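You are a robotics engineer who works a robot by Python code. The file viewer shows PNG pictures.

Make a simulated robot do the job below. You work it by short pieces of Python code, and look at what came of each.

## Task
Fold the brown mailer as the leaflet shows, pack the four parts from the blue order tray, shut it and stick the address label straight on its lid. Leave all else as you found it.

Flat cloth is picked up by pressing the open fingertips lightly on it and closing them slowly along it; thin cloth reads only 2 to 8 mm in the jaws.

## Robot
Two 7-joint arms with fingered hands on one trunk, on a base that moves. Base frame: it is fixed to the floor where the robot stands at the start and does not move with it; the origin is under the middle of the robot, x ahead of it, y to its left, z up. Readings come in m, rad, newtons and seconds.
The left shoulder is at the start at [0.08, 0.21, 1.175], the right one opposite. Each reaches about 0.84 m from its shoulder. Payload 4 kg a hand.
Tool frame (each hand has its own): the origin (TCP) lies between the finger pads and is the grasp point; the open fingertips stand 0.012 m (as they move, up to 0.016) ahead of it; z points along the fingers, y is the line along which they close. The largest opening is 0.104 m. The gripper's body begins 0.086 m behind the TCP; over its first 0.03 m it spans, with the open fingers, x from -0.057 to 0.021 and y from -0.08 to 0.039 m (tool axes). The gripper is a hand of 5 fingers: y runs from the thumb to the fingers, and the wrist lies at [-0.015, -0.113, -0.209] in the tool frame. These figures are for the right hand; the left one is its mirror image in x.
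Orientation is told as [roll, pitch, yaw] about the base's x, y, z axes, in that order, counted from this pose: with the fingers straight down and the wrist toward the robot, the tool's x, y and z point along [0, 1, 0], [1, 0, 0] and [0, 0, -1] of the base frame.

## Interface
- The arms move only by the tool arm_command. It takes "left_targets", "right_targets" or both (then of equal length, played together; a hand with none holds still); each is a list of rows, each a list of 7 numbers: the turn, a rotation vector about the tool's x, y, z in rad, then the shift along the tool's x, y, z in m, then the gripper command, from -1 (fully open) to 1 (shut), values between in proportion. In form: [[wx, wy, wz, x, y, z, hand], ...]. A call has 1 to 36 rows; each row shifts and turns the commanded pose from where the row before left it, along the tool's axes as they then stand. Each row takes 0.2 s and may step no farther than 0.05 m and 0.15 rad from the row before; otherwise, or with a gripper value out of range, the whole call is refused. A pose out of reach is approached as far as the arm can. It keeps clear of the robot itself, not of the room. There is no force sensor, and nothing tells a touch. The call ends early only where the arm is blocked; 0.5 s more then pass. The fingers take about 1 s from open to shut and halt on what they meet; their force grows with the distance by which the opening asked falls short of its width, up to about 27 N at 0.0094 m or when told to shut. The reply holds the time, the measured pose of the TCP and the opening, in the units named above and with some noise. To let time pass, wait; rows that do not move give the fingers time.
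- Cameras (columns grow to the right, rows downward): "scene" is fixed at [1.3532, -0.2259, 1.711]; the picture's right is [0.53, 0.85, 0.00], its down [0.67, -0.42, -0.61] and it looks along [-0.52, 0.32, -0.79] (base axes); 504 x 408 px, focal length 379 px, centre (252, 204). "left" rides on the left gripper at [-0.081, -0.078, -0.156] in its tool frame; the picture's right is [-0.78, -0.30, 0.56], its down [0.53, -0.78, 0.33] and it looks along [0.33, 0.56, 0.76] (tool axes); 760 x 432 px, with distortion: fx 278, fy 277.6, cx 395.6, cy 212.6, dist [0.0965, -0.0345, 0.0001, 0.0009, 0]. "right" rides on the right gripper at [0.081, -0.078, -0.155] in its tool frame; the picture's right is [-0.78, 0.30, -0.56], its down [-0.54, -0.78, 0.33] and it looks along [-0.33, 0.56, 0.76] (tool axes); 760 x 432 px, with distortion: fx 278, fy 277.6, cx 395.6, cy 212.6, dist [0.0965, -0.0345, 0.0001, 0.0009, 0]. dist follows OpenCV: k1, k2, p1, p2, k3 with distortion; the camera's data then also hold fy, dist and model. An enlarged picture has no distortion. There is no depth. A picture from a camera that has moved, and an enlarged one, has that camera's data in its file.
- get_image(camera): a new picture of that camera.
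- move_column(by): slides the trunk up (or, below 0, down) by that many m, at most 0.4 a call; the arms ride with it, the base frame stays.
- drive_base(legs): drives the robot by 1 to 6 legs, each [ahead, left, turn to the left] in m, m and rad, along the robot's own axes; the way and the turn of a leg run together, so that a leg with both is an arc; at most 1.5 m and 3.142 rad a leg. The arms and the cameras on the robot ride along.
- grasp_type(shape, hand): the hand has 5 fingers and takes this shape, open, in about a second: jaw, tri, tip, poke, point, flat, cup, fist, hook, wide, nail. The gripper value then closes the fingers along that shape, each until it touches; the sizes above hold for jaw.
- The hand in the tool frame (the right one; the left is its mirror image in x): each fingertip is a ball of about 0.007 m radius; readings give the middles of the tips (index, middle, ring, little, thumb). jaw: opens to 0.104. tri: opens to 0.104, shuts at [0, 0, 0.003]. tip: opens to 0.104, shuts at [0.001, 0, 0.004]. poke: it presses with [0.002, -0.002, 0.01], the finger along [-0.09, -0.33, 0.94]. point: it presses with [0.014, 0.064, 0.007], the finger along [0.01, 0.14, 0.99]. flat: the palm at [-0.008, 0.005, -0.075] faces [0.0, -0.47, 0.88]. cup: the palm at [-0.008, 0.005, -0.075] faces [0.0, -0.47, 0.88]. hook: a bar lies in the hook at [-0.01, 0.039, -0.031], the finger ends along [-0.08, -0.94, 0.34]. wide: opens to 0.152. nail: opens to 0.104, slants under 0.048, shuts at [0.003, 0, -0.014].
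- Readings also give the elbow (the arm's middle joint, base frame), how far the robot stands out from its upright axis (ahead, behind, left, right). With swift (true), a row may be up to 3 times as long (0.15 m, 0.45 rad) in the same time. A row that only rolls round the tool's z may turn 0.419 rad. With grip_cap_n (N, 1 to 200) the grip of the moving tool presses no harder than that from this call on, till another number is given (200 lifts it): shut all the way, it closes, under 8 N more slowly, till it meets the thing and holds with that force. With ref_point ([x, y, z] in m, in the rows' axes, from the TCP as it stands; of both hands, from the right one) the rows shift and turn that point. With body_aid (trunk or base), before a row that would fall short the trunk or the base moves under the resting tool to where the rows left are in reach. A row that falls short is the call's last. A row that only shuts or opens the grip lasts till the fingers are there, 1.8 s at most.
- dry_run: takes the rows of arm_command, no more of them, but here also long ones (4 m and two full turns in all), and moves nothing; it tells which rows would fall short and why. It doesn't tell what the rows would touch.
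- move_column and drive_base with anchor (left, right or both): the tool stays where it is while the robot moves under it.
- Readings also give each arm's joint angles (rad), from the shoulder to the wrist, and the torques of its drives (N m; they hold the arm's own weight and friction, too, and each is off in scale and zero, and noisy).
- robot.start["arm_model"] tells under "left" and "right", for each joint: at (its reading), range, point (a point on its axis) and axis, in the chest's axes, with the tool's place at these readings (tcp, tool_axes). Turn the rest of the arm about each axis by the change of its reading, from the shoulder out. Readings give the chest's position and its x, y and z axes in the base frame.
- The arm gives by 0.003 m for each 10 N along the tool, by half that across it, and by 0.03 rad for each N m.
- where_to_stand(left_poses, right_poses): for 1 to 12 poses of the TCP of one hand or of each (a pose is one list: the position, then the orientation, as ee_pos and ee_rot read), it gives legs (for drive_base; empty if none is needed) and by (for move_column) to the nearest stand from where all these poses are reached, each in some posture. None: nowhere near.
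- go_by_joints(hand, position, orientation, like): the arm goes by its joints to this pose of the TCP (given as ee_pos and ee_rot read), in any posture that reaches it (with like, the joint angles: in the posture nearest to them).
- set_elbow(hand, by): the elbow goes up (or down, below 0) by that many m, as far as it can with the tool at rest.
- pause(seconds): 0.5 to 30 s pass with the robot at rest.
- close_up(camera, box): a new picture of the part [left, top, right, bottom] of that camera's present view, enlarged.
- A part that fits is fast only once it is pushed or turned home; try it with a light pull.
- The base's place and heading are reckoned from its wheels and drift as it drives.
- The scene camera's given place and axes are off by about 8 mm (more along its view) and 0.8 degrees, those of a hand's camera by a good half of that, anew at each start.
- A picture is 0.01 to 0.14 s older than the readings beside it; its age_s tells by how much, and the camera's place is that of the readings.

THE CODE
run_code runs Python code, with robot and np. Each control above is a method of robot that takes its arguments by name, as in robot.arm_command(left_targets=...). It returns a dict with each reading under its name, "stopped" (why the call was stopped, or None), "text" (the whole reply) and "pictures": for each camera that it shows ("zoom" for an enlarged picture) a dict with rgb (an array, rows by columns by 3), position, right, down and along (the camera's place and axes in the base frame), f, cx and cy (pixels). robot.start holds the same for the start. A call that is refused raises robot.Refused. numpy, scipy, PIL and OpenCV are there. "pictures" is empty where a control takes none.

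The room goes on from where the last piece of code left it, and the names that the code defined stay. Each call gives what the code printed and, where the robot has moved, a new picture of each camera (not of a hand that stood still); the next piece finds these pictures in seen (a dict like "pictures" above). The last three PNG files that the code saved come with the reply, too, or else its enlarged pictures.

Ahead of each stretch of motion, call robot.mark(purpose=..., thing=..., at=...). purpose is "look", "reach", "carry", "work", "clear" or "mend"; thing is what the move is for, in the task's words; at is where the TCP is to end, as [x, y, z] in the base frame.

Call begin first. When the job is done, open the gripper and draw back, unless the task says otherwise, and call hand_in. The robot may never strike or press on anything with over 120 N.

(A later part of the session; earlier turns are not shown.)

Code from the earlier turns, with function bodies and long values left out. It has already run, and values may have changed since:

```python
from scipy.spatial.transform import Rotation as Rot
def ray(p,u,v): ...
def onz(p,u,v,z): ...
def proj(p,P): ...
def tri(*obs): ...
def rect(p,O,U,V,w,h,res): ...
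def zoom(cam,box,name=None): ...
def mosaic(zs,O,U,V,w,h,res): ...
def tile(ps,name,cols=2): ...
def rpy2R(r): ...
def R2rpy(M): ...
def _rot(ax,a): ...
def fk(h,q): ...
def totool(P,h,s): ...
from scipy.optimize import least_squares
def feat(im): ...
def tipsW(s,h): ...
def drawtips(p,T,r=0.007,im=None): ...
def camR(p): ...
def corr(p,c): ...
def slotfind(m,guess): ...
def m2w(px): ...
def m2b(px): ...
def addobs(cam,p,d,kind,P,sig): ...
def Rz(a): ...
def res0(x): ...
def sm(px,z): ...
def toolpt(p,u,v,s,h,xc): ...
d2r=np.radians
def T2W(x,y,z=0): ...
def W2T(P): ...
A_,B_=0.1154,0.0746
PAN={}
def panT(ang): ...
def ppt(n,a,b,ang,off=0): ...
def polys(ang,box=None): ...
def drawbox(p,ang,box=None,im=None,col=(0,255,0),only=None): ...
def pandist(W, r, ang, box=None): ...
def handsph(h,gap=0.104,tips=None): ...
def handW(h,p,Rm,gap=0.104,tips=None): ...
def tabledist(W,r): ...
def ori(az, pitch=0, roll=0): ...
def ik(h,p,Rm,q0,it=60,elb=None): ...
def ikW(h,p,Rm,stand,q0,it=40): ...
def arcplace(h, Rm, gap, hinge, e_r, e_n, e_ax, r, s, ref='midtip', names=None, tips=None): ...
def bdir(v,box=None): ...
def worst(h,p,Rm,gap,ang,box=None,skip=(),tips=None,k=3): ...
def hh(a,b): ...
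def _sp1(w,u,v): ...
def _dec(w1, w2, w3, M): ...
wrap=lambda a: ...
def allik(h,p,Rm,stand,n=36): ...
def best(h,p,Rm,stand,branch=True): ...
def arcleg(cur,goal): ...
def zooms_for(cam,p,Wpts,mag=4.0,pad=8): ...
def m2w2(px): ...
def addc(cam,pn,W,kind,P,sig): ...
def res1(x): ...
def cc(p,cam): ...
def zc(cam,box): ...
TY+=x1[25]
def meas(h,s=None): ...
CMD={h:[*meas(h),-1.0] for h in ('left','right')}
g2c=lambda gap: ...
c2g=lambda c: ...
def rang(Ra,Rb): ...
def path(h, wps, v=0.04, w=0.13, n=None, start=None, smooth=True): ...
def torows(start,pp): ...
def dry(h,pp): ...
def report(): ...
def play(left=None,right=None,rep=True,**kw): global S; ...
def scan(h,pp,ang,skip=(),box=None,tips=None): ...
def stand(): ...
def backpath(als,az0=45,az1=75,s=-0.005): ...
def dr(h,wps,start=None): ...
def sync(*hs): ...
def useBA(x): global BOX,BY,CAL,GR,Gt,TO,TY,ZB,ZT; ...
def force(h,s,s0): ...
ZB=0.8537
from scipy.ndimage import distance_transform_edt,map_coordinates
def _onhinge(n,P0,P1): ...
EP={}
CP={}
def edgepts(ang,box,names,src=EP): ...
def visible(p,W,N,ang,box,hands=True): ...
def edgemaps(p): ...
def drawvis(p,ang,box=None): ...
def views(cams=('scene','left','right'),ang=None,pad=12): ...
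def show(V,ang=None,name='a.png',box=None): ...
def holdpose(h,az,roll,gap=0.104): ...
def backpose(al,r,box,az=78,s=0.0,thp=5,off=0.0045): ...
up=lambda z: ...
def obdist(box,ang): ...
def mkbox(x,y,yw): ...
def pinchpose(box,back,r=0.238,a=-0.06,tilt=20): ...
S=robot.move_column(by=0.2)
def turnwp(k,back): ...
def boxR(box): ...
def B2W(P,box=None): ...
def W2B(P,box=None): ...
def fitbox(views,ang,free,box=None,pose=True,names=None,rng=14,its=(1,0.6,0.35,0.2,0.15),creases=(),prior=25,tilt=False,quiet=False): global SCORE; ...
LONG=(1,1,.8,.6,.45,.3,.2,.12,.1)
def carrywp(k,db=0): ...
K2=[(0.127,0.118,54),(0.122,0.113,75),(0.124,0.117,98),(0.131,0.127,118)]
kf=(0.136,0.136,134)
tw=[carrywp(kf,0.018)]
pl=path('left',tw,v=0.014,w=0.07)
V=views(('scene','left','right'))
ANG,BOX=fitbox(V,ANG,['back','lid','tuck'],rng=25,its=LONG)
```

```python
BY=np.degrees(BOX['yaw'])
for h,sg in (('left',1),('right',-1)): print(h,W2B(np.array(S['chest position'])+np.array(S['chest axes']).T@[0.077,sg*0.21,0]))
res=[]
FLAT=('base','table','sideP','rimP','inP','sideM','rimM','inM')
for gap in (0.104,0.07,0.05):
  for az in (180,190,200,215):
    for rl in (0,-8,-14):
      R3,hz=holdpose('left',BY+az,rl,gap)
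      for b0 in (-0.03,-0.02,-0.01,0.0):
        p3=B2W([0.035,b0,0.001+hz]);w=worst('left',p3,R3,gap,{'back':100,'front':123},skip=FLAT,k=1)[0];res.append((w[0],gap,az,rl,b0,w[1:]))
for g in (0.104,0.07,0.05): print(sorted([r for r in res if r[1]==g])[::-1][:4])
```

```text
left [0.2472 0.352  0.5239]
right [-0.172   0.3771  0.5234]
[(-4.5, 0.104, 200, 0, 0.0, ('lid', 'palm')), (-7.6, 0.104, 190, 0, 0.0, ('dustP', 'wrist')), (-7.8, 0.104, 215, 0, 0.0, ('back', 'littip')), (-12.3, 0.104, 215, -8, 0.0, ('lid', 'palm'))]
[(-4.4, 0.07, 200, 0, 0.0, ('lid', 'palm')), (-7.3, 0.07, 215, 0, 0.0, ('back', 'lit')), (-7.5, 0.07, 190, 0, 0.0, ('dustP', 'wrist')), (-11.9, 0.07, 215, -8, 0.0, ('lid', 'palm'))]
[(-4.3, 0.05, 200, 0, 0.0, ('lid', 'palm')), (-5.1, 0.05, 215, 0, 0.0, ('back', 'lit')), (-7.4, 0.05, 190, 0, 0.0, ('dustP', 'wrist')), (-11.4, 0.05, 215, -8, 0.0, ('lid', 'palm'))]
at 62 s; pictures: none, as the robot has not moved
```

```python
res=[]
for gap in (0.104,0.07):
  for az in (175,185,195,205):
    for rl in (5,10,14,18):
      R3,hz=holdpose('left',BY+az,rl,gap)
      for b0 in (-0.02,-0.01,0.0,0.01):
        p3=B2W([0.035,b0,0.001+hz]);w=worst('left',p3,R3,gap,{'back':100,'front':123},skip=FLAT,k=2);res.append((w[0][0],gap,az,rl,b0,w))
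for g in (0.104,0.07):
    for r in sorted([r for r in res if r[1]==g])[::-1][:4]: print(r)
def best(h,p,Rm,stand,branch=True):
    D,s=allik(h,p,Rm,stand)
    if branch: s=[t for t in s if t[1][5]<0.0]
    if not s: return round(float(D),3),None
    t=max(s,key=lambda t:t[0]);return round(float(D),3),round(float(t[0]),2),t[1].round(2),W2B(t[2]).round(2)
def frontpose(al,az,thp,r,s,off=0.003):
    a=d2r(al);Rm=ori(BY+az,thp);en=bdir([0,-np.sin(a),np.cos(a)])
    return (arcplace('right',Rm,0.104,B2W([0,B_,0]),bdir([0,np.cos(a),np.sin(a)]),en,bdir([1,0,0]),r,s)-off*en,Rm,-1)
for al,az,thp,r,s in [(-12,-35,68,0.06,-0.068),(0,-35,68,0.06,-0.068),(20,-42,58,0.06,-0.068),(45,-55,42,0.057,-0.065),(70,-68,24,0.055,-0.06),(95,-75,8,0.055,-0.055),(122,-78,0,0.055,-0.05)]:
    q=frontpose(al,az,thp,r,s);print(al,W2B(q[0]),worst('right',*q[:2],0.104,{'back':100,'front':max(al,0)}))
    for z in (1.2,1.28): print('    ',best('right',*q[:2],(*S['robot x, y, heading'],z)))
```

```text
(9.5, 0.104, 185, 10, 0.0, [(9.5, 'front', 'th'), (11.2, 'lid', 'lit')])
(8.9, 0.104, 185, 18, -0.01, [(8.9, 'back', 'littip'), (10.1, 'lid', 'lit')])
(6.7, 0.104, 185, 14, -0.01, [(6.7, 'back', 'lit'), (6.7, 'lid', 'lit')])
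(5.7, 0.104, 185, 14, 0.0, [(5.7, 'front', 'th'), (16.5, 'back', 'lit')])
(9.9, 0.07, 185, 18, -0.01, [(9.9, 'back', 'lit'), (10.4, 'lid', 'lit')])
(9.9, 0.07, 185, 10, 0.0, [(9.9, 'front', 'th'), (11.2, 'lid', 'lit')])
(6.8, 0.07, 185, 14, -0.01, [(6.8, 'lid', 'lit'), (7.1, 'back', 'lit')])
(6.1, 0.07, 185, 14, 0.0, [(6.1, 'front', 'th'), (16.6, 'lid', 'lit')])
-12 [-0.0828  0.1491 -0.1033] [(13.1, 'table', 'ringtip'), (20.4, 'front', 'mid'), (22.2, 'earFM', 'mid')]
     (0.501, 0.47, array([-0.74, -0.4 ,  0.66,  1.04,  2.4 , -1.5 , -2.46]), array([-0.25,  0.49,  0.08]))
     (0.578, 0.28, array([-1.5 , -0.23,  1.3 ,  0.43,  2.45, -1.71, -2.72]), array([-0.24,  0.41,  0.14]))
0 [-0.0828  0.1584 -0.0866] [(7.9, 'earFM', 'ring'), (7.9, 'front', 'ring'), (10.1, 'table', 'midtip')]
     (0.484, 0.5, array([-0.61, -0.44,  0.59,  1.14,  2.36, -1.49, -2.41]), array([-0.24,  0.51,  0.08]))
     (0.56, 0.34, array([-1.09, -0.26,  0.97,  0.61,  2.4 , -1.67, -2.66]), array([-0.24,  0.44,  0.14]))
20 [-0.0864  0.1727 -0.0558] [(6.2, 'front', 'ring'), (8.4, 'earFM', 'lit'), (14.6, 'table', 'midtip')]
     (0.405, 0.57, array([-0.02, -0.58,  0.35,  1.53,  2.02, -1.4 , -2.18]), array([-0.16,  0.56,  0.11]))
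     (0.482, 0.56, array([-0.16, -0.44,  0.41,  1.15,  2.08, -1.45, -2.41]), array([-0.18,  0.52,  0.16]))
45 [-0.0827  0.1785 -0.0154] [(3.0, 'front', 'littip'), (7.4, 'earFM', 'lit'), (18.2, 'table', 'idxtip')]
     (0.288, 0.34, array([ 0.91, -0.81,  0.03,  2.01,  1.4 , -1.54, -1.95]), array([0.02, 0.51, 0.16]))
     (0.367, 0.45, array([ 0.84, -0.7 ,  0.04,  1.69,  1.44, -1.46, -2.14]), array([-0.01,  0.51,  0.21]))
70 [-0.0706  0.169   0.0241] [(3.6, 'front', 'littip'), (15.0, 'earFM', 'littip'), (38.4, 'table', 'midtip')]
     (0.184, 0.2, array([-0.53, -0.95,  0.  ,  2.39, -0.18, -0.38,  0.21]), array([-0.29,  0.61,  0.19]))
     (0.262, 0.26, array([-0.43, -0.89, -0.02,  2.11, -0.02, -0.16,  0.  ]), array([-0.26,  0.61,  0.25]))
95 [-0.0596  0.145   0.0519] [(3.0, 'front', 'ringtip'), (22.4, 'earFM', 'littip'), (49.1, 'base', 'midtip')]
     (0.158, 0.7, array([-0.37, -0.4 , -0.21,  2.48, -0.23, -1.31,  0.17]), array([-0.22,  0.5 ,  0.08]))
     (0.219, 0.59, array([-0.62, -0.56, -0.01,  2.26, -0.26, -0.96,  0.36]), array([-0.27,  0.53,  0.18]))
122 [-0.0515  0.1162  0.0574] [(3.0, 'front', 'ringtip'), (30.1, 'earFM', 'littip'), (45.4, 'base', 'midtip')]
     (0.193, 0.59, array([ 0.65,  1.41, -1.98,  2.35,  0.51, -1.4 ,  1.61]), array([-0.38,  0.16,  0.31]))
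     (0.238, 0.74, array([ 0.14, -0.33, -0.56,  2.19, -0.23, -1.26,  0.07]), array([-0.16,  0.49,  0.15]))
at 62 s; pictures: none, as the robot has not moved
```

```python
def kids(n): return [n]+[k for c in PAN if PAN[c][0]==n for k in kids(c)]
def pdist(W,r,ang,names):
    P=W2B(W);T=panT(ang);best_=(9,None,None)
    for n in names:
        Rm,t=T[n];Q=(P-t)@Rm;V=np.array(PAN[n][3]);E=np.roll(V,-1,0)-V
        D=Q[:,None,:2]-V[None];u=np.clip((D*E).sum(2)/(E*E).sum(1),0,1);de=np.linalg.norm(D-u[...,None]*E,axis=2).min(1)
        cr=E[:,0]*D[...,1]-E[:,1]*D[...,0];de[(cr>=0).all(1)|(cr<=0).all(1)]=0
        d=np.hypot(de,Q[:,2])-r-0.002;i=d.argmin()
        if d[i]<best_[0]: best_=(d[i],n,i,Q[i])
    return best_
def pushsim(h,pp,ang,joint,sub=3,start=None,every=1):
    ang=dict(ang);ks=kids(joint);prev=start or pp[0];out=[]
    for k,cur in enumerate(pp):
        for t in (np.arange(sub)+1)/sub:
            p=prev[0]+(cur[0]-prev[0])*t;Rm=prev[1]@Rot.from_rotvec(Rot.from_matrix(prev[1].T@cur[1]).as_rotvec()*t).as_matrix();gap=c2g(prev[2]+(cur[2]-prev[2])*t)
            W,r,N=handW(h,p,Rm,gap);c=pdist(W,r,ang,ks)
            for _ in range(60):
                if c[0]>=0: break
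                ang[joint]=ang.get(joint,0)+1;c=pdist(W,r,ang,ks)
        prev=cur
        if k%every==0 or k==len(pp)-1: print(k,'ang',round(ang.get(joint,0)),c[1],N[c[2]],'d%.0f'%(c[0]*1000),(c[3]*1000).round().astype(int),worst(h,p,Rm,gap,ang,skip=ks,k=1))
    return ang
def tipat(h,name,P,Rm,gap):
    Sx,r,N=handsph(h,gap);return (B2W(P)-Rm@Sx[N==name][0],Rm,g2c(gap))
def fw(al,az,pt,r,a):
    t=d2r(al);return tipat('right','ringtip',[a,B_+r*np.cos(t),r*np.sin(t)],ori(BY+az,pt),0.104)
FW=[fw(-35,-35,62,0.06,-0.075),fw(-15,-35,62,0.058,-0.075),fw(10,-35,54,0.056,-0.075),fw(35,-35,42,0.055,-0.072),fw(60,-38,28,0.055,-0.068),fw(85,-42,14,0.056,-0.062),fw(110,-45,6,0.058,-0.055)]
pushsim('right',FW,{'back':100},'front',sub=6)
RH,hz=holdpose('left',BY+185,10);pH=B2W([0.035,0.0,0.001+hz])
print([hh((pH,RH),q[:2]) for q in FW[3:]])
for z in (1.22,1.28,1.33): print(z,[best('right',*q[:2],(*S['robot x, y, heading'],z))[:2] for q in FW],best('left',pH,RH,(*S['robot x, y, heading'],z))[:2])
```

```text
0 ang 0 front ring d5 [-110  148  -16] [(7.9, 'table', 'ringtip')]
1 ang 8 front ring d0 [-102  149  -10] [(11.8, 'table', 'midtip')]
2 ang 31 front littip d1 [-97 130 -10] [(13.1, 'table', 'midtip')]
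3 ang 57 front littip d0 [-92 134  -9] [(23.7, 'table', 'midtip')]
4 ang 79 front littip d0 [-85 142  -9] [(37.6, 'table', 'midtip')]
5 ang 99 front littip d1 [-76 148  -9] [(45.7, 'table', 'midtip')]
6 ang 119 front ringtip d0 [-55 132  -9] [(42.4, 'base', 'midtip')]
[(np.float64(107.6), 'idx', 'ringtip'), (np.float64(89.0), 'idx', 'ringtip'), (np.float64(67.0), 'idx', 'ringtip'), (np.float64(42.5), 'idx', 'mid')]
1.22 [(0.479, 0.58), (0.459, 0.59), (0.401, 0.6), (0.33, 0.56), (0.257, 0.62), (0.211, 0.69), (0.216, 0.62)] (0.367, 0.97)
1.28 [(0.536, 0.44), (0.516, 0.49), (0.457, 0.65), (0.385, 0.62), (0.309, 0.63), (0.258, 0.7), (0.255, 0.78)] (0.395, 0.99)
1.33 [(0.585, 0.27), (0.565, 0.34), (0.505, 0.56), (0.431, 0.68), (0.355, 0.67), (0.3, 0.69), (0.293, 0.8)] (0.424, 1.03)
at 62 s; pictures: none, as the robot has not moved
```

```python
FW=[fw(-38,-35,62,0.062,-0.078),fw(-15,-35,62,0.058,-0.076),fw(10,-36,54,0.054,-0.074),fw(35,-40,42,0.05,-0.07),fw(60,-46,28,0.046,-0.066),fw(85,-52,14,0.044,-0.06),fw(110,-56,4,0.048,-0.055)]
pushsim('right',FW,{'back':100},'front',sub=6)
p0,R_=CMD['left'][:2]
play(left=[(p0,R_,g2c(0.05))],rep=False,grip_cap_n=200)
pl=path('left',[(p0-R_[:,2]*0.072,R_,g2c(0.07),0.03),(B2W([-0.02,0.04,0.30]),ori(BY+245,0,5),-1),(B2W([0.035,0.035,0.20]),ori(BY+205,0,10),-1),(B2W([0.035,0.012,0.135]),RH,-1)])
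pr=path('right',[(B2W([-0.28,0.12,0.15]),ori(BY-42,35),-1),(B2W([-0.20,0.225,0.075]),ori(BY-35,52),-1)],n=len(pl))
scan('left',pl,{'back':99});scan('right',pr,{'back':99});print(min(hh(a[:2],b[:2]) for a,b in zip(pl,pr)),dr('left',pl),dr('right',pr))
```

```text
0 ang 0 front ring d9 [-113  148  -20] [(11.0, 'table', 'ringtip')]
1 ang 8 front ring d0 [-103  149  -10] [(12.6, 'table', 'midtip')]
2 ang 31 front littip d0 [-96 128  -9] [(10.8, 'table', 'midtip')]
3 ang 57 front littip d0 [-90 131  -9] [(19.4, 'table', 'midtip')]
4 ang 80 front littip d1 [-84 133 -10] [(29.8, 'table', 'midtip')]
5 ang 100 front littip d1 [-75 136 -10] [(33.7, 'table', 'midtip')]
6 ang 121 front ringtip d0 [-55 122  -9] [(33.0, 'base', 'midtip')]
["left joints allow a turn about the tool's z of: [2.443, -1.396]"]
left 14 [((-1.5, 'tuck', 'littip'), 8), ((1.7, 'tuck', 'littip'), 9), ((4.6, 'tuck', 'littip'), 10)]
right 14 [((114.6, 'earFM', 'thtip'), 12), ((117.0, 'earFM', 'thtip'), 11), ((119.8, 'earFM', 'thtip'), 13)]
(np.float64(155.1), 'cam', 'palm') every row is in reach right hand would fall short: row 10, 11, 12, 13, 14 (row 10: joint 6 at its end (1 is at the shoulder); short by 0.007 m and 0.017 rad; another posture of the arm reaches the last pose; with body_aid the robot looks for a place from which the rows are in reach)
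at 63 s; pictures: scene, left
```

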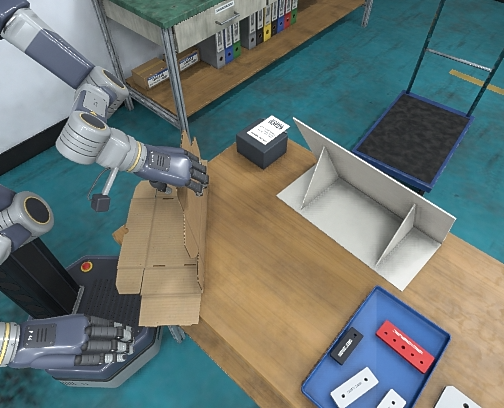

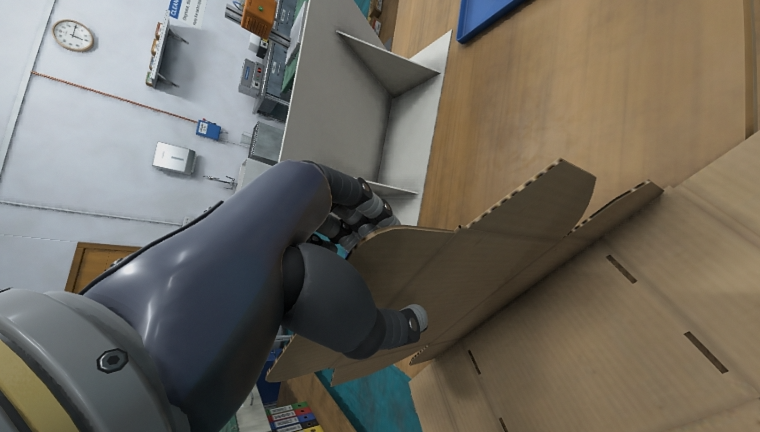

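```python
V=views(('scene','left'));ANG,BOX=fitbox(V,ANG,['back','lid','tuck'],rng=8)
pl=path('left',[(p0-R_[:,2]*0.072,R_,g2c(0.07),0.03),(B2W([-0.02,0.06,0.305]),ori(BY+245,0,5),-1),(B2W([0.03,0.05,0.21]),ori(BY+203,0,10),-1),(B2W([0.035,0.012,0.135]),RH,-1)])
scan('left',pl,{'back':98})
print('elbow now',W2B(S['right_elbow']))
st28=(*S['robot x, y, heading'],1.28)
PRE=(B2W([-0.20,0.225,-0.03]),ori(BY-35,55),-1)
for q in [PRE]+FW:
    D,s=allik('right',q[0],q[1],st28,24);s=[t for t in s if t[1][5]<0 and t[0]>0.15]
    print(round(D,2),[(round(t[0],1),*W2B(t[2]).round(2).tolist(),round(t[1][1],1)) for t in s][::2])
```

```text
dpose mm [-0.6 -0.2] dyaw 0.04  {'back': 94.9, 'lid': 1.3, 'tuck': -1.6} score 0.88 541
left 14 [((8.9, 'tuck', 'th'), 0), ((9.6, 'tuck', 'lit'), 13), ((16.6, 'tuck', 'idxtip'), 3)]
elbow now [-0.1344  0.2616  0.2502]
0.49 [(np.float64(0.3), -0.34, 0.53, 0.23, np.float64(-0.8)), (np.float64(0.3), -0.26, 0.53, 0.18, np.float64(-0.6))]
0.54 [(np.float64(0.4), -0.19, 0.46, 0.14, np.float64(-0.2)), (np.float64(0.2), -0.14, 0.42, 0.13, np.float64(-0.1)), (np.float64(0.4), -0.26, 0.46, 0.15, np.float64(-0.4))]
0.52 [(np.float64(0.3), -0.18, 0.48, 0.14, np.float64(-0.3)), (np.float64(0.2), -0.29, 0.48, 0.17, np.float64(-0.5)), (np.float64(0.5), -0.21, 0.49, 0.15, np.float64(-0.3))]
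0.46 [(np.float64(0.4), -0.13, 0.5, 0.15, np.float64(-0.4)), (np.float64(0.2), -0.32, 0.51, 0.2, np.float64(-0.7)), (np.float64(0.6), -0.23, 0.53, 0.17, np.float64(-0.5))]
0.38 [(np.float64(0.5), -0.07, 0.5, 0.17, np.float64(-0.5)), (np.float64(0.3), -0.35, 0.53, 0.24, np.float64(-0.8)), (np.float64(0.5), -0.24, 0.57, 0.2, np.float64(-0.7)), (np.float64(0.6), -0.12, 0.54, 0.18, np.float64(-0.5))]
0.3 [(np.float64(0.5), -0.02, 0.5, 0.2, np.float64(-0.6)), (np.float64(0.2), 0.04, 0.38, 0.22, np.float64(-0.7)), (np.float64(0.3), -0.33, 0.56, 0.24, np.float64(-0.8)), (np.float64(0.5), -0.2, 0.58, 0.21, np.float64(-0.7)), (np.float64(0.5), -0.07, 0.54, 0.19, np.float64(-0.6))]
0.25 [(np.float64(0.4), -0.0, 0.5, 0.21, np.float64(-0.7)), (np.float64(0.2), 0.08, 0.39, 0.26, np.float64(-0.9)), (np.float64(0.3), -0.39, 0.48, 0.24, np.float64(-0.8)), (np.float64(0.5), -0.27, 0.55, 0.2, np.float64(-0.6)), (np.float64(0.6), -0.13, 0.55, 0.19, np.float64(-0.6))]
0.24 [(np.float64(0.5), -0.01, 0.48, 0.2, np.float64(-0.7)), (np.float64(0.2), 0.09, 0.41, 0.28, np.float64(1.0)), (np.float64(0.2), -0.43, 0.24, 0.35, np.float64(1.2)), (np.float64(0.2), -0.42, 0.35, 0.25, np.float64(0.9)), (np.float64(0.2), -0.39, 0.4, 0.22, np.float64(0.7)), (np.float64(0.7), -0.28, 0.48, 0.16, np.float64(-0.5)), (np.float64(0.7), -0.14, 0.51, 0.16, np.float64(-0.4))]
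at 63 s; pictures: 219_zoom.png
```

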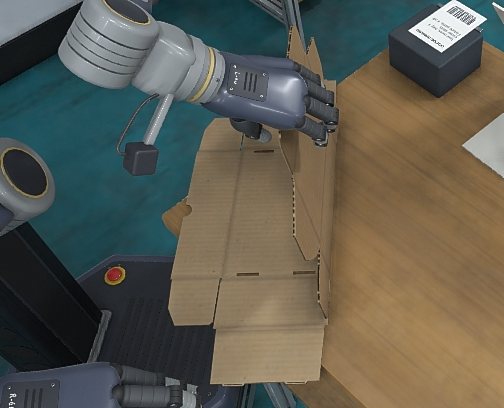

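```python
robot.mark(purpose='reach',thing='brown mailer (hold the base down)',at=pH.round(3).tolist())
play(left=pl,rep=False)
S=robot.move_column(by=-0.095);sync();report()
V=views(ang={'back':95});ANG,BOX=fitbox(V,ANG,['back','lid','tuck'],rng=8);show(V);BY=np.degrees(BOX['yaw'])
C={'a':[(B2W([-0.33,0.14,0.07]),ori(BY-70,40),-1),(B2W([-0.24,0.225,0.02]),ori(BY-55,55),-1)],
   'b':[(B2W([-0.30,0.16,0.08]),ori(BY-60,15),-1),(B2W([-0.22,0.235,0.0]),ori(BY-45,35),-1)],
   'c':[(B2W([-0.30,0.14,0.08]),ori(BY-85,50),-1),(B2W([-0.22,0.235,0.0]),ori(BY-70,65),-1)],
   'd':[(B2W([-0.30,0.14,0.08]),ori(BY-40,25),-1),(B2W([-0.24,0.22,-0.03]),ori(BY-20,45),-1)]}
for k,w_ in C.items():
    pr=path('right',w_+[(B2W([-0.15,0.2,-0.11]),ori(BY-35,62),-1),FW[0]]);print(k,len(pr),dr('right',pr+FW[1:]))
```

```text
["left joints allow a turn about the tool's z of: [2.967, -2.618]"]
left box [39.5 11.6 40.1] err mm [0. 0. 0.] deg [0. 0. 0.] gap 0.099 q [ 0.05  0.23 -0.34  1.68  0.6  -1.44 -1.12] tau [-1.12, 6.93, 0.47, 5.4, 0.81, 0.97, 0.03] elbow [0.3664, -0.2348, 0.9843]
right box [-364.9   78.    95.9] err mm [0. 0. 0.] deg [0. 0. 0.] gap 0.1036 q [-0.2   0.42  1.46  1.88  0.51 -1.83 -1.35] tau [-1.18, 5.5, -1.89, 5.6, 1.03, 0.24, -0.07] elbow [0.7323, -0.3715, 1.009]
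dpose mm [0.5 0.3] dyaw 0.13  {'back': 94.3, 'lid': 1.7, 'tuck': 2.5} score 0.9 736
a 13 every row is in reach
b 12 every row is in reach
c 16 every row is in reach
d 15 right hand would fall short: row 7, 8, 9, 10, 11, 12, 13, 14, 15, 16, 17, 18, 19, 20 (row 7: joint 1, 6 at its end (1 is at the shoulder); short by 0.018 m and 0.07 rad; another posture of the arm reaches the last pose; with body_aid the robot looks for a place from which the rows are in reach)
at 69 s; pictures: scene, right, left, a.png
```

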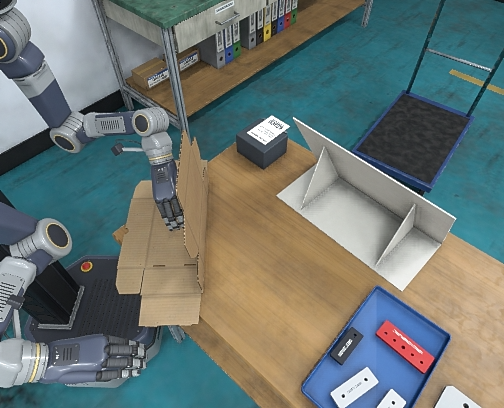

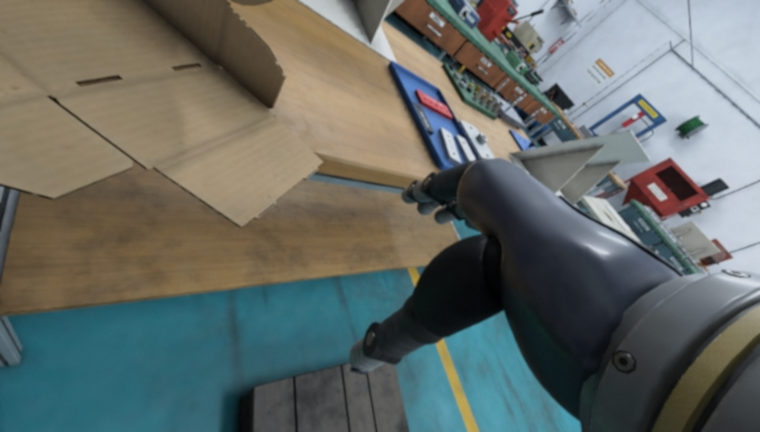

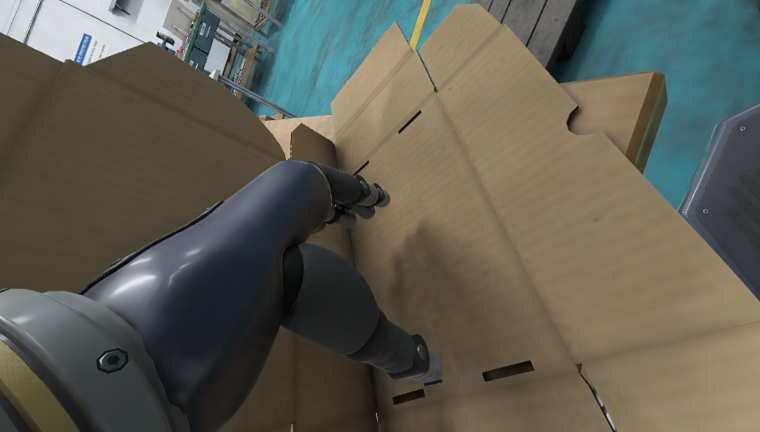

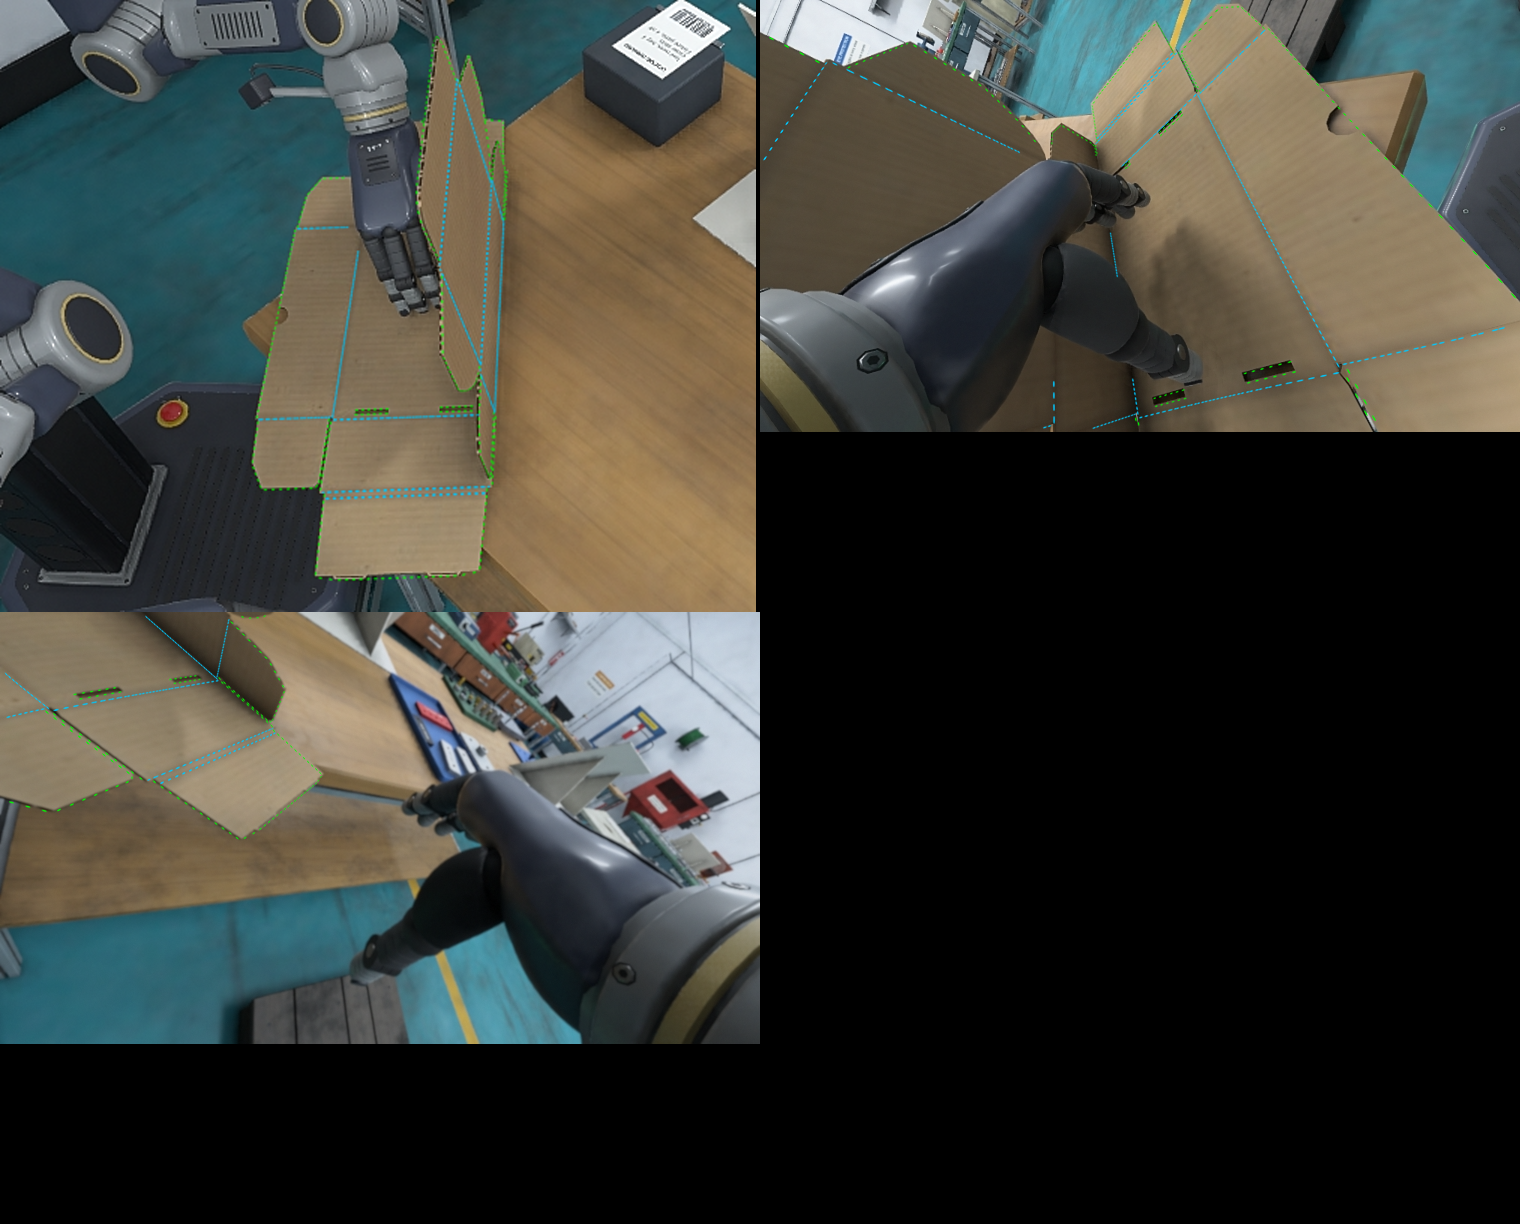

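```python
RH,hz=holdpose('left',BY+185,10);pH=B2W([0.035,-0.002,0.001+hz])
FW=[fw(-38,-35,62,0.062,-0.078),fw(-15,-35,62,0.058,-0.076),fw(10,-36,54,0.054,-0.074),fw(35,-40,42,0.05,-0.07),fw(60,-46,28,0.046,-0.066),fw(85,-52,14,0.044,-0.06),fw(108,-56,4,0.048,-0.055)]
pr=path('right',C['a']+[(B2W([-0.15,0.2,-0.11]),ori(BY-35,62),-1),(*FW[0],0.03)])
pl=path('left',[(pH+up(0.008),RH,-1,0.012),(pH-up(0.008),RH,-1,0.006)])
scan('right',pr,ANG);print(dr('right',pr+FW[1:]))
robot.mark(purpose='reach',thing='front wall of the mailer',at=FW[0][0].round(3).tolist())
play(left=pl,right=pr)
V=views();ANG,BOX=fitbox(V,ANG,['back','lid','front','earFM'],rng=6);show(V)
```

```text
right 14 [((10.0, 'front', 'ring'), 13), ((30.9, 'earFM', 'ring'), 12), ((41.9, 'earFM', 'littip'), 11)]
every row is in reach
["left joints allow a turn about the tool's z of: [2.618, -4.189]", "right joints allow a turn about the tool's z of: [2.443, -0.698]"]
left box [33.9 -4.2  8.8] err mm [-1.1 -2.2  5.3] deg [ 0.5 -0.4 -0.3] gap 0.0937 q [ 0.05  0.24 -0.34  1.56  0.61 -1.35 -1.19] tau [-0.97, 2.67, -0.42, 1.18, -0.31, 0.3, 0.0] elbow [0.3638, -0.2317, 0.9845]
right box [-83.8 162.  -95. ] err mm [ 1.3 -0.6 -3.9] deg [0.2 0.3 0.1] gap 0.1036 q [-0.56 -0.2   0.84  0.74  1.97 -1.67 -2.52] tau [-0.88, 0.45, -0.05, 4.9, 0.69, -1.12, -0.02] elbow [0.697, -0.5682, 0.9915]
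dpose mm [ 0.1 -0. ] dyaw -0.01  {'back': 94.4, 'lid': 1.5, 'front': 1.2, 'earFM': 1.9} score 0.85 823
at 75 s; pictures: scene, right, left, a.png
```

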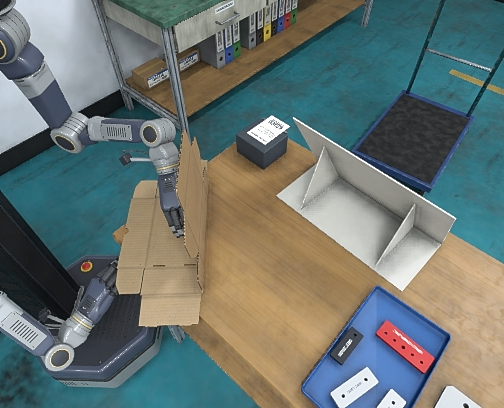

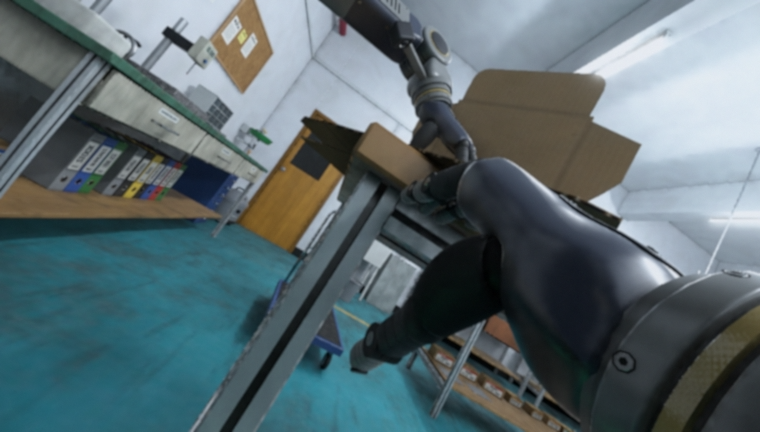

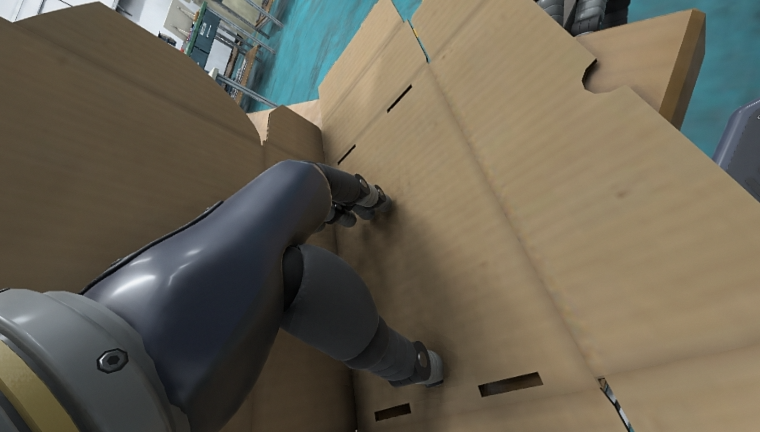

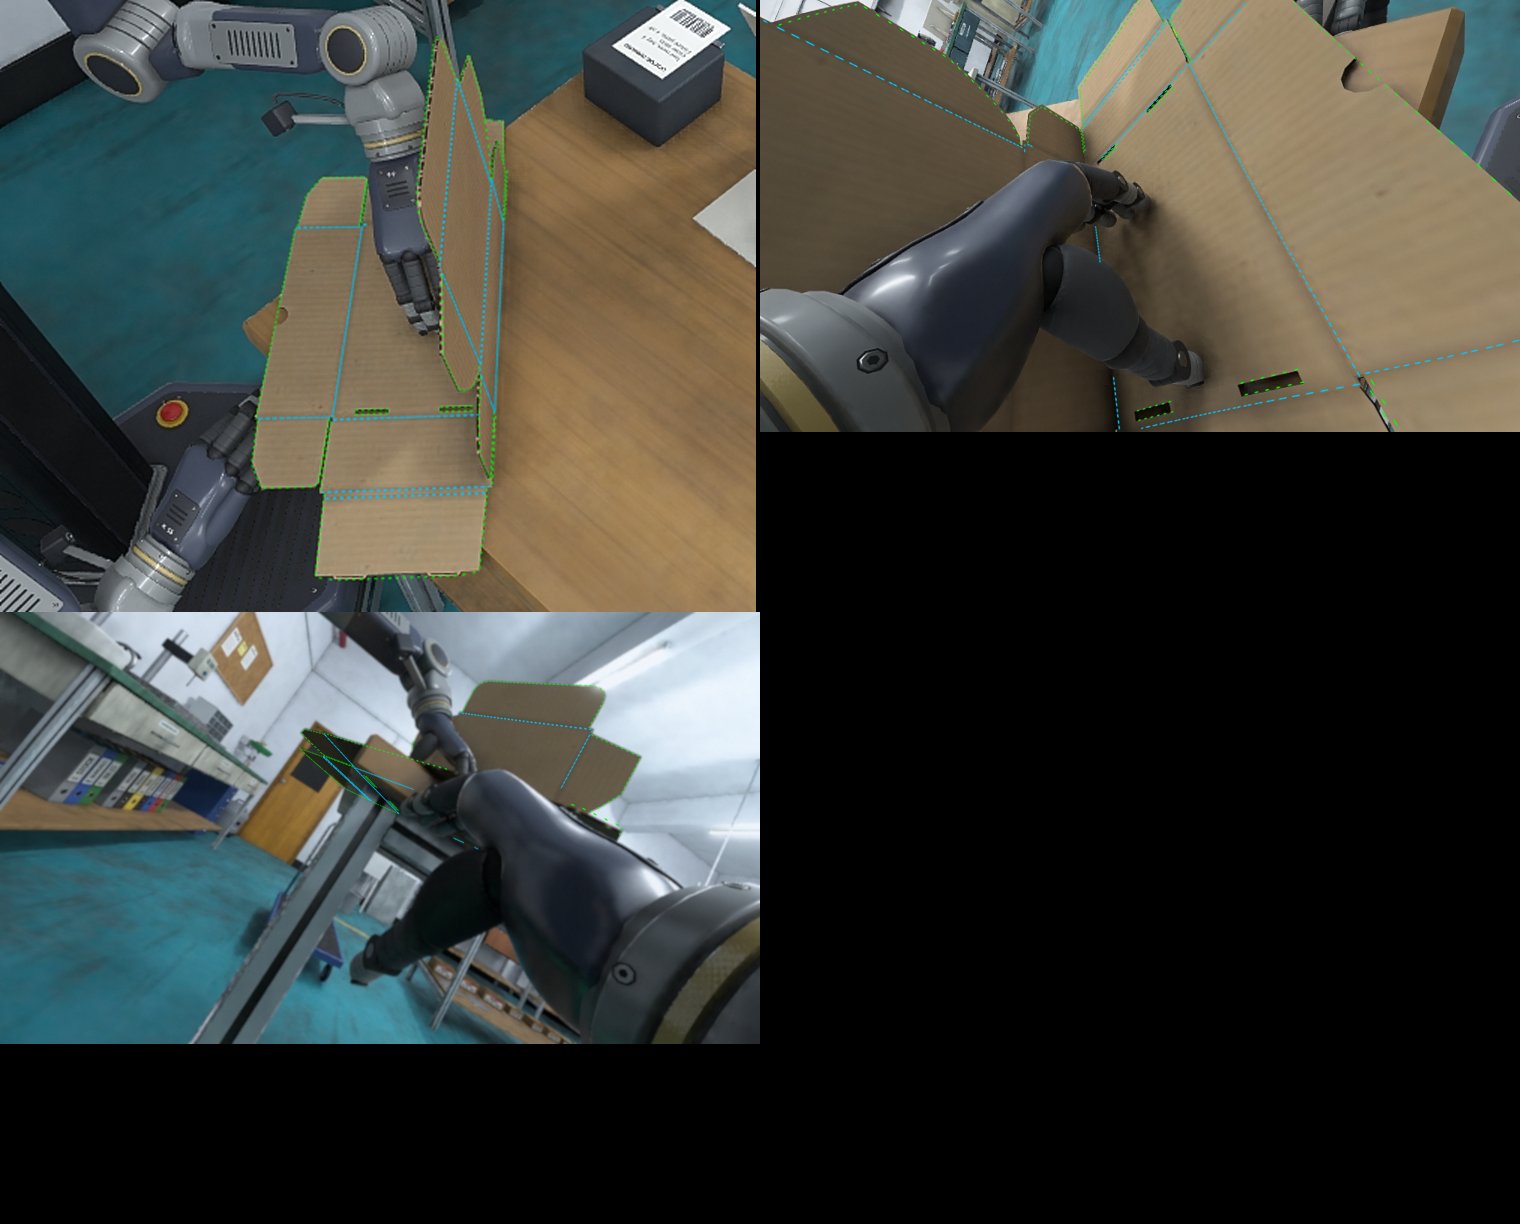

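```python
sync('right')
pr=path('right',FW[1:],v=0.016,w=0.1)
robot.mark(purpose='work',thing='front wall of the mailer',at=FW[-1][0].round(3).tolist())
play(right=pr)
ANG['front']=118;ANG['earFM']=0
V=views();ANG,BOX=fitbox(V,ANG,['back','lid','front'],rng=12);show(V)
```

```text
["right joints allow a turn about the tool's z of: [1.571, -1.222]"]
left box [34.3 -4.2 10.6] err mm [-0.6 -2.3  7.1] deg [ 0.5 -0.6  0.3] gap 0.0922 q [ 0.05  0.24 -0.34  1.56  0.61 -1.34 -1.18] tau [-0.53, 1.57, -0.2, 0.07, -0.39, -0.85, -0.06] elbow [0.3638, -0.2317, 0.9845]
right box [-63.9 125.7  45.6] err mm [1.4 0.6 4.1] deg [ 0.7 -0.1 -0.1] gap 0.1036 q [-0.4  -0.4   0.14  2.19  0.32 -1.12 -0.4 ] tau [-0.19, 2.22, 0.24, 6.68, 0.17, 1.09, -0.06] elbow [0.6892, -0.6266, 1.0074]
dpose mm [-0.2 -2.2] dyaw 0.7  {'back': 94.5, 'lid': 1.5, 'front': 109.9} score 0.87 614
at 80 s; pictures: scene, right, a.png
```

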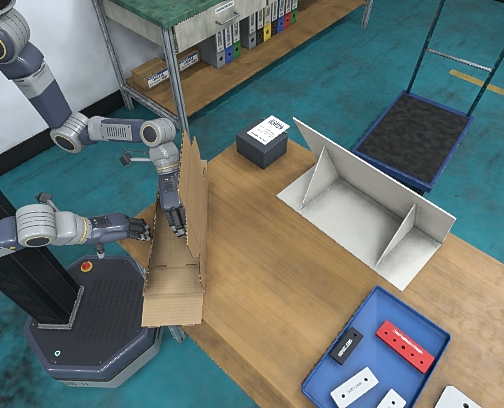

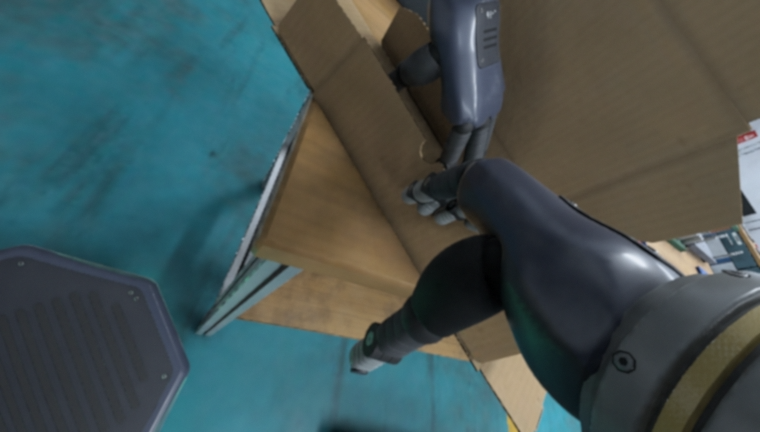

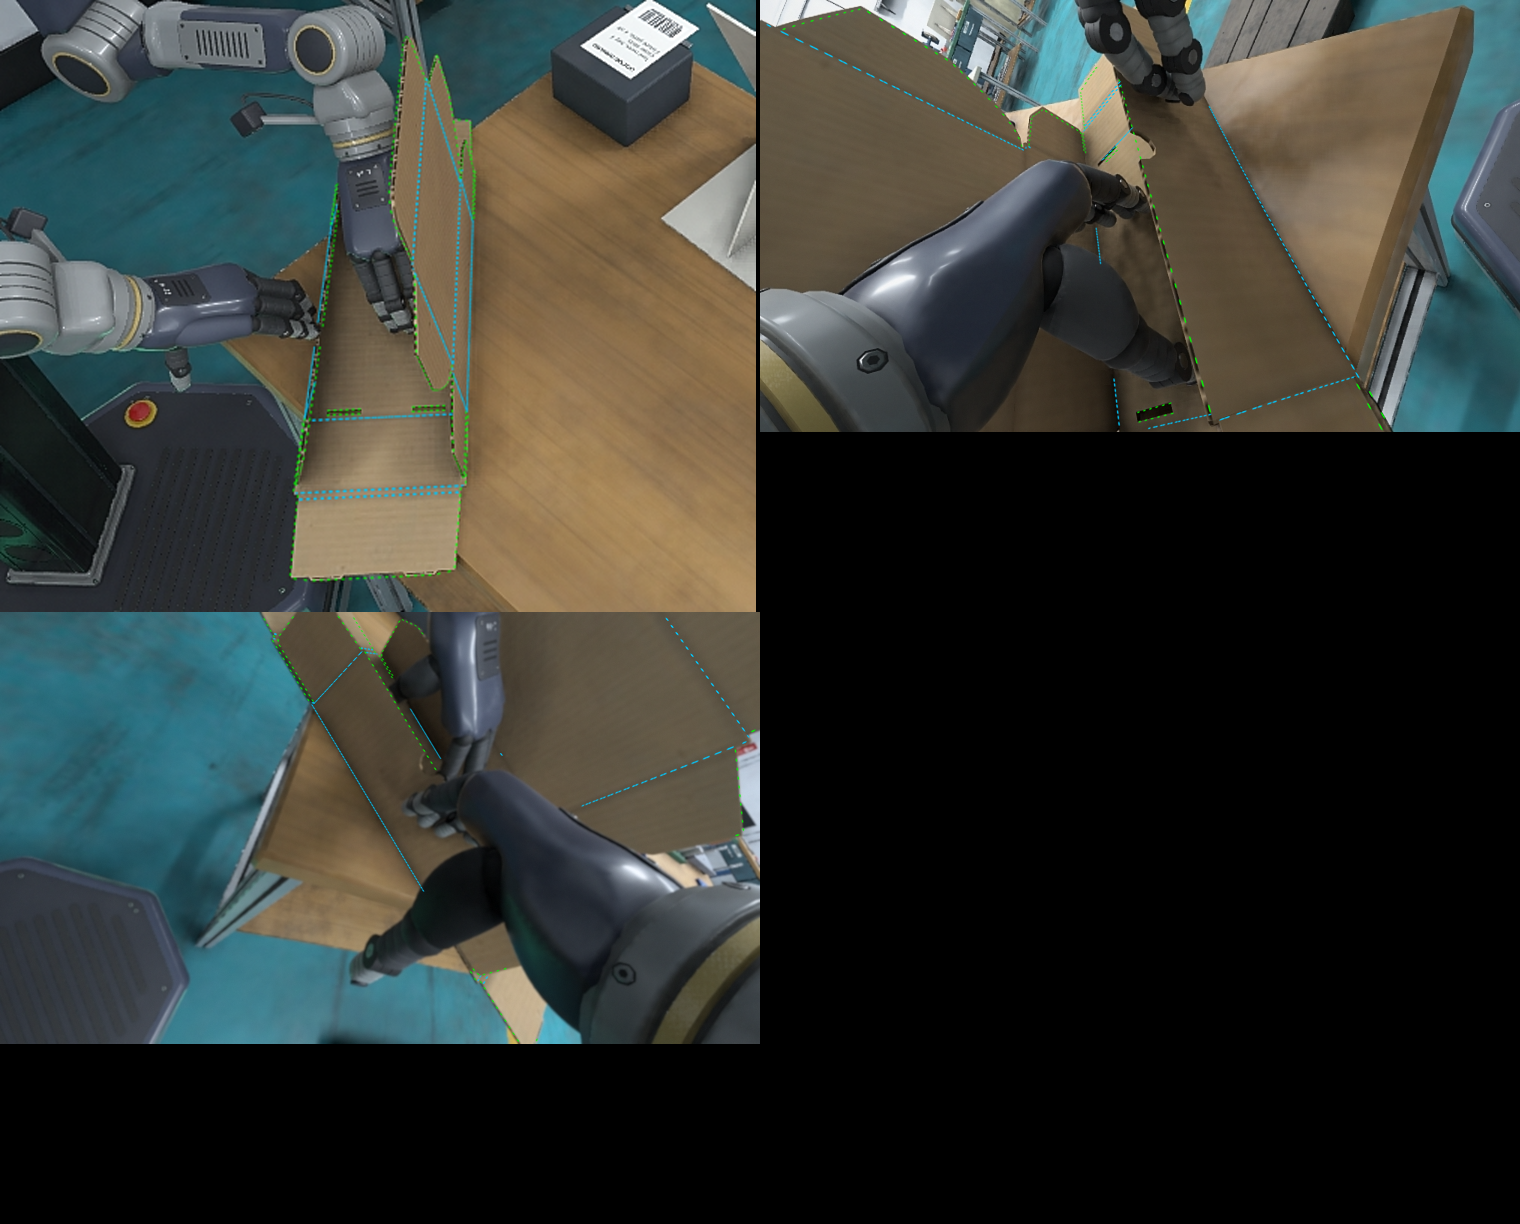

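```python
BY=np.degrees(BOX['yaw']);sync('right')
print(W2B(tipsW(S,'right')))
q=fw(117,-58,2,0.052,-0.055);pushsim('right',[tuple(CMD['right']),q],{'back':95,'front':100},'front');print(worst('left',*meas('left'),0.1,{'front':126,'back':95},skip=FLAT,tips=S['left_fingertips']))
play(right=path('right',[q],v=0.005),rep=False)
V=views();ANG['front']=123;ANG,BOX=fitbox(V,ANG,['front'],rng=8);show(V)
```

```text
[[-0.0241  0.0827  0.0473]
 [-0.0387  0.072   0.0463]
 [-0.0548  0.069   0.0481]
 [-0.0681  0.0557  0.0709]
 [-0.0942  0.1779  0.0387]]
0 ang 113 front ringtip d0 [-53 126  -9] [(38.4, 'base', 'midtip')]
1 ang 127 front ringtip d0 [-55 126  -9] [(34.3, 'base', 'midtip')]
[(8.4, 'front', 'th'), (17.3, 'back', 'lit'), (17.6, 'lid', 'lit')]
["right joints allow a turn about the tool's z of: [1.571, -1.222]"]
dpose mm [-0.1 -0.4] dyaw -0.09  {'front': 124.2} score 0.87 598
at 84 s; pictures: scene, right, a.png
```

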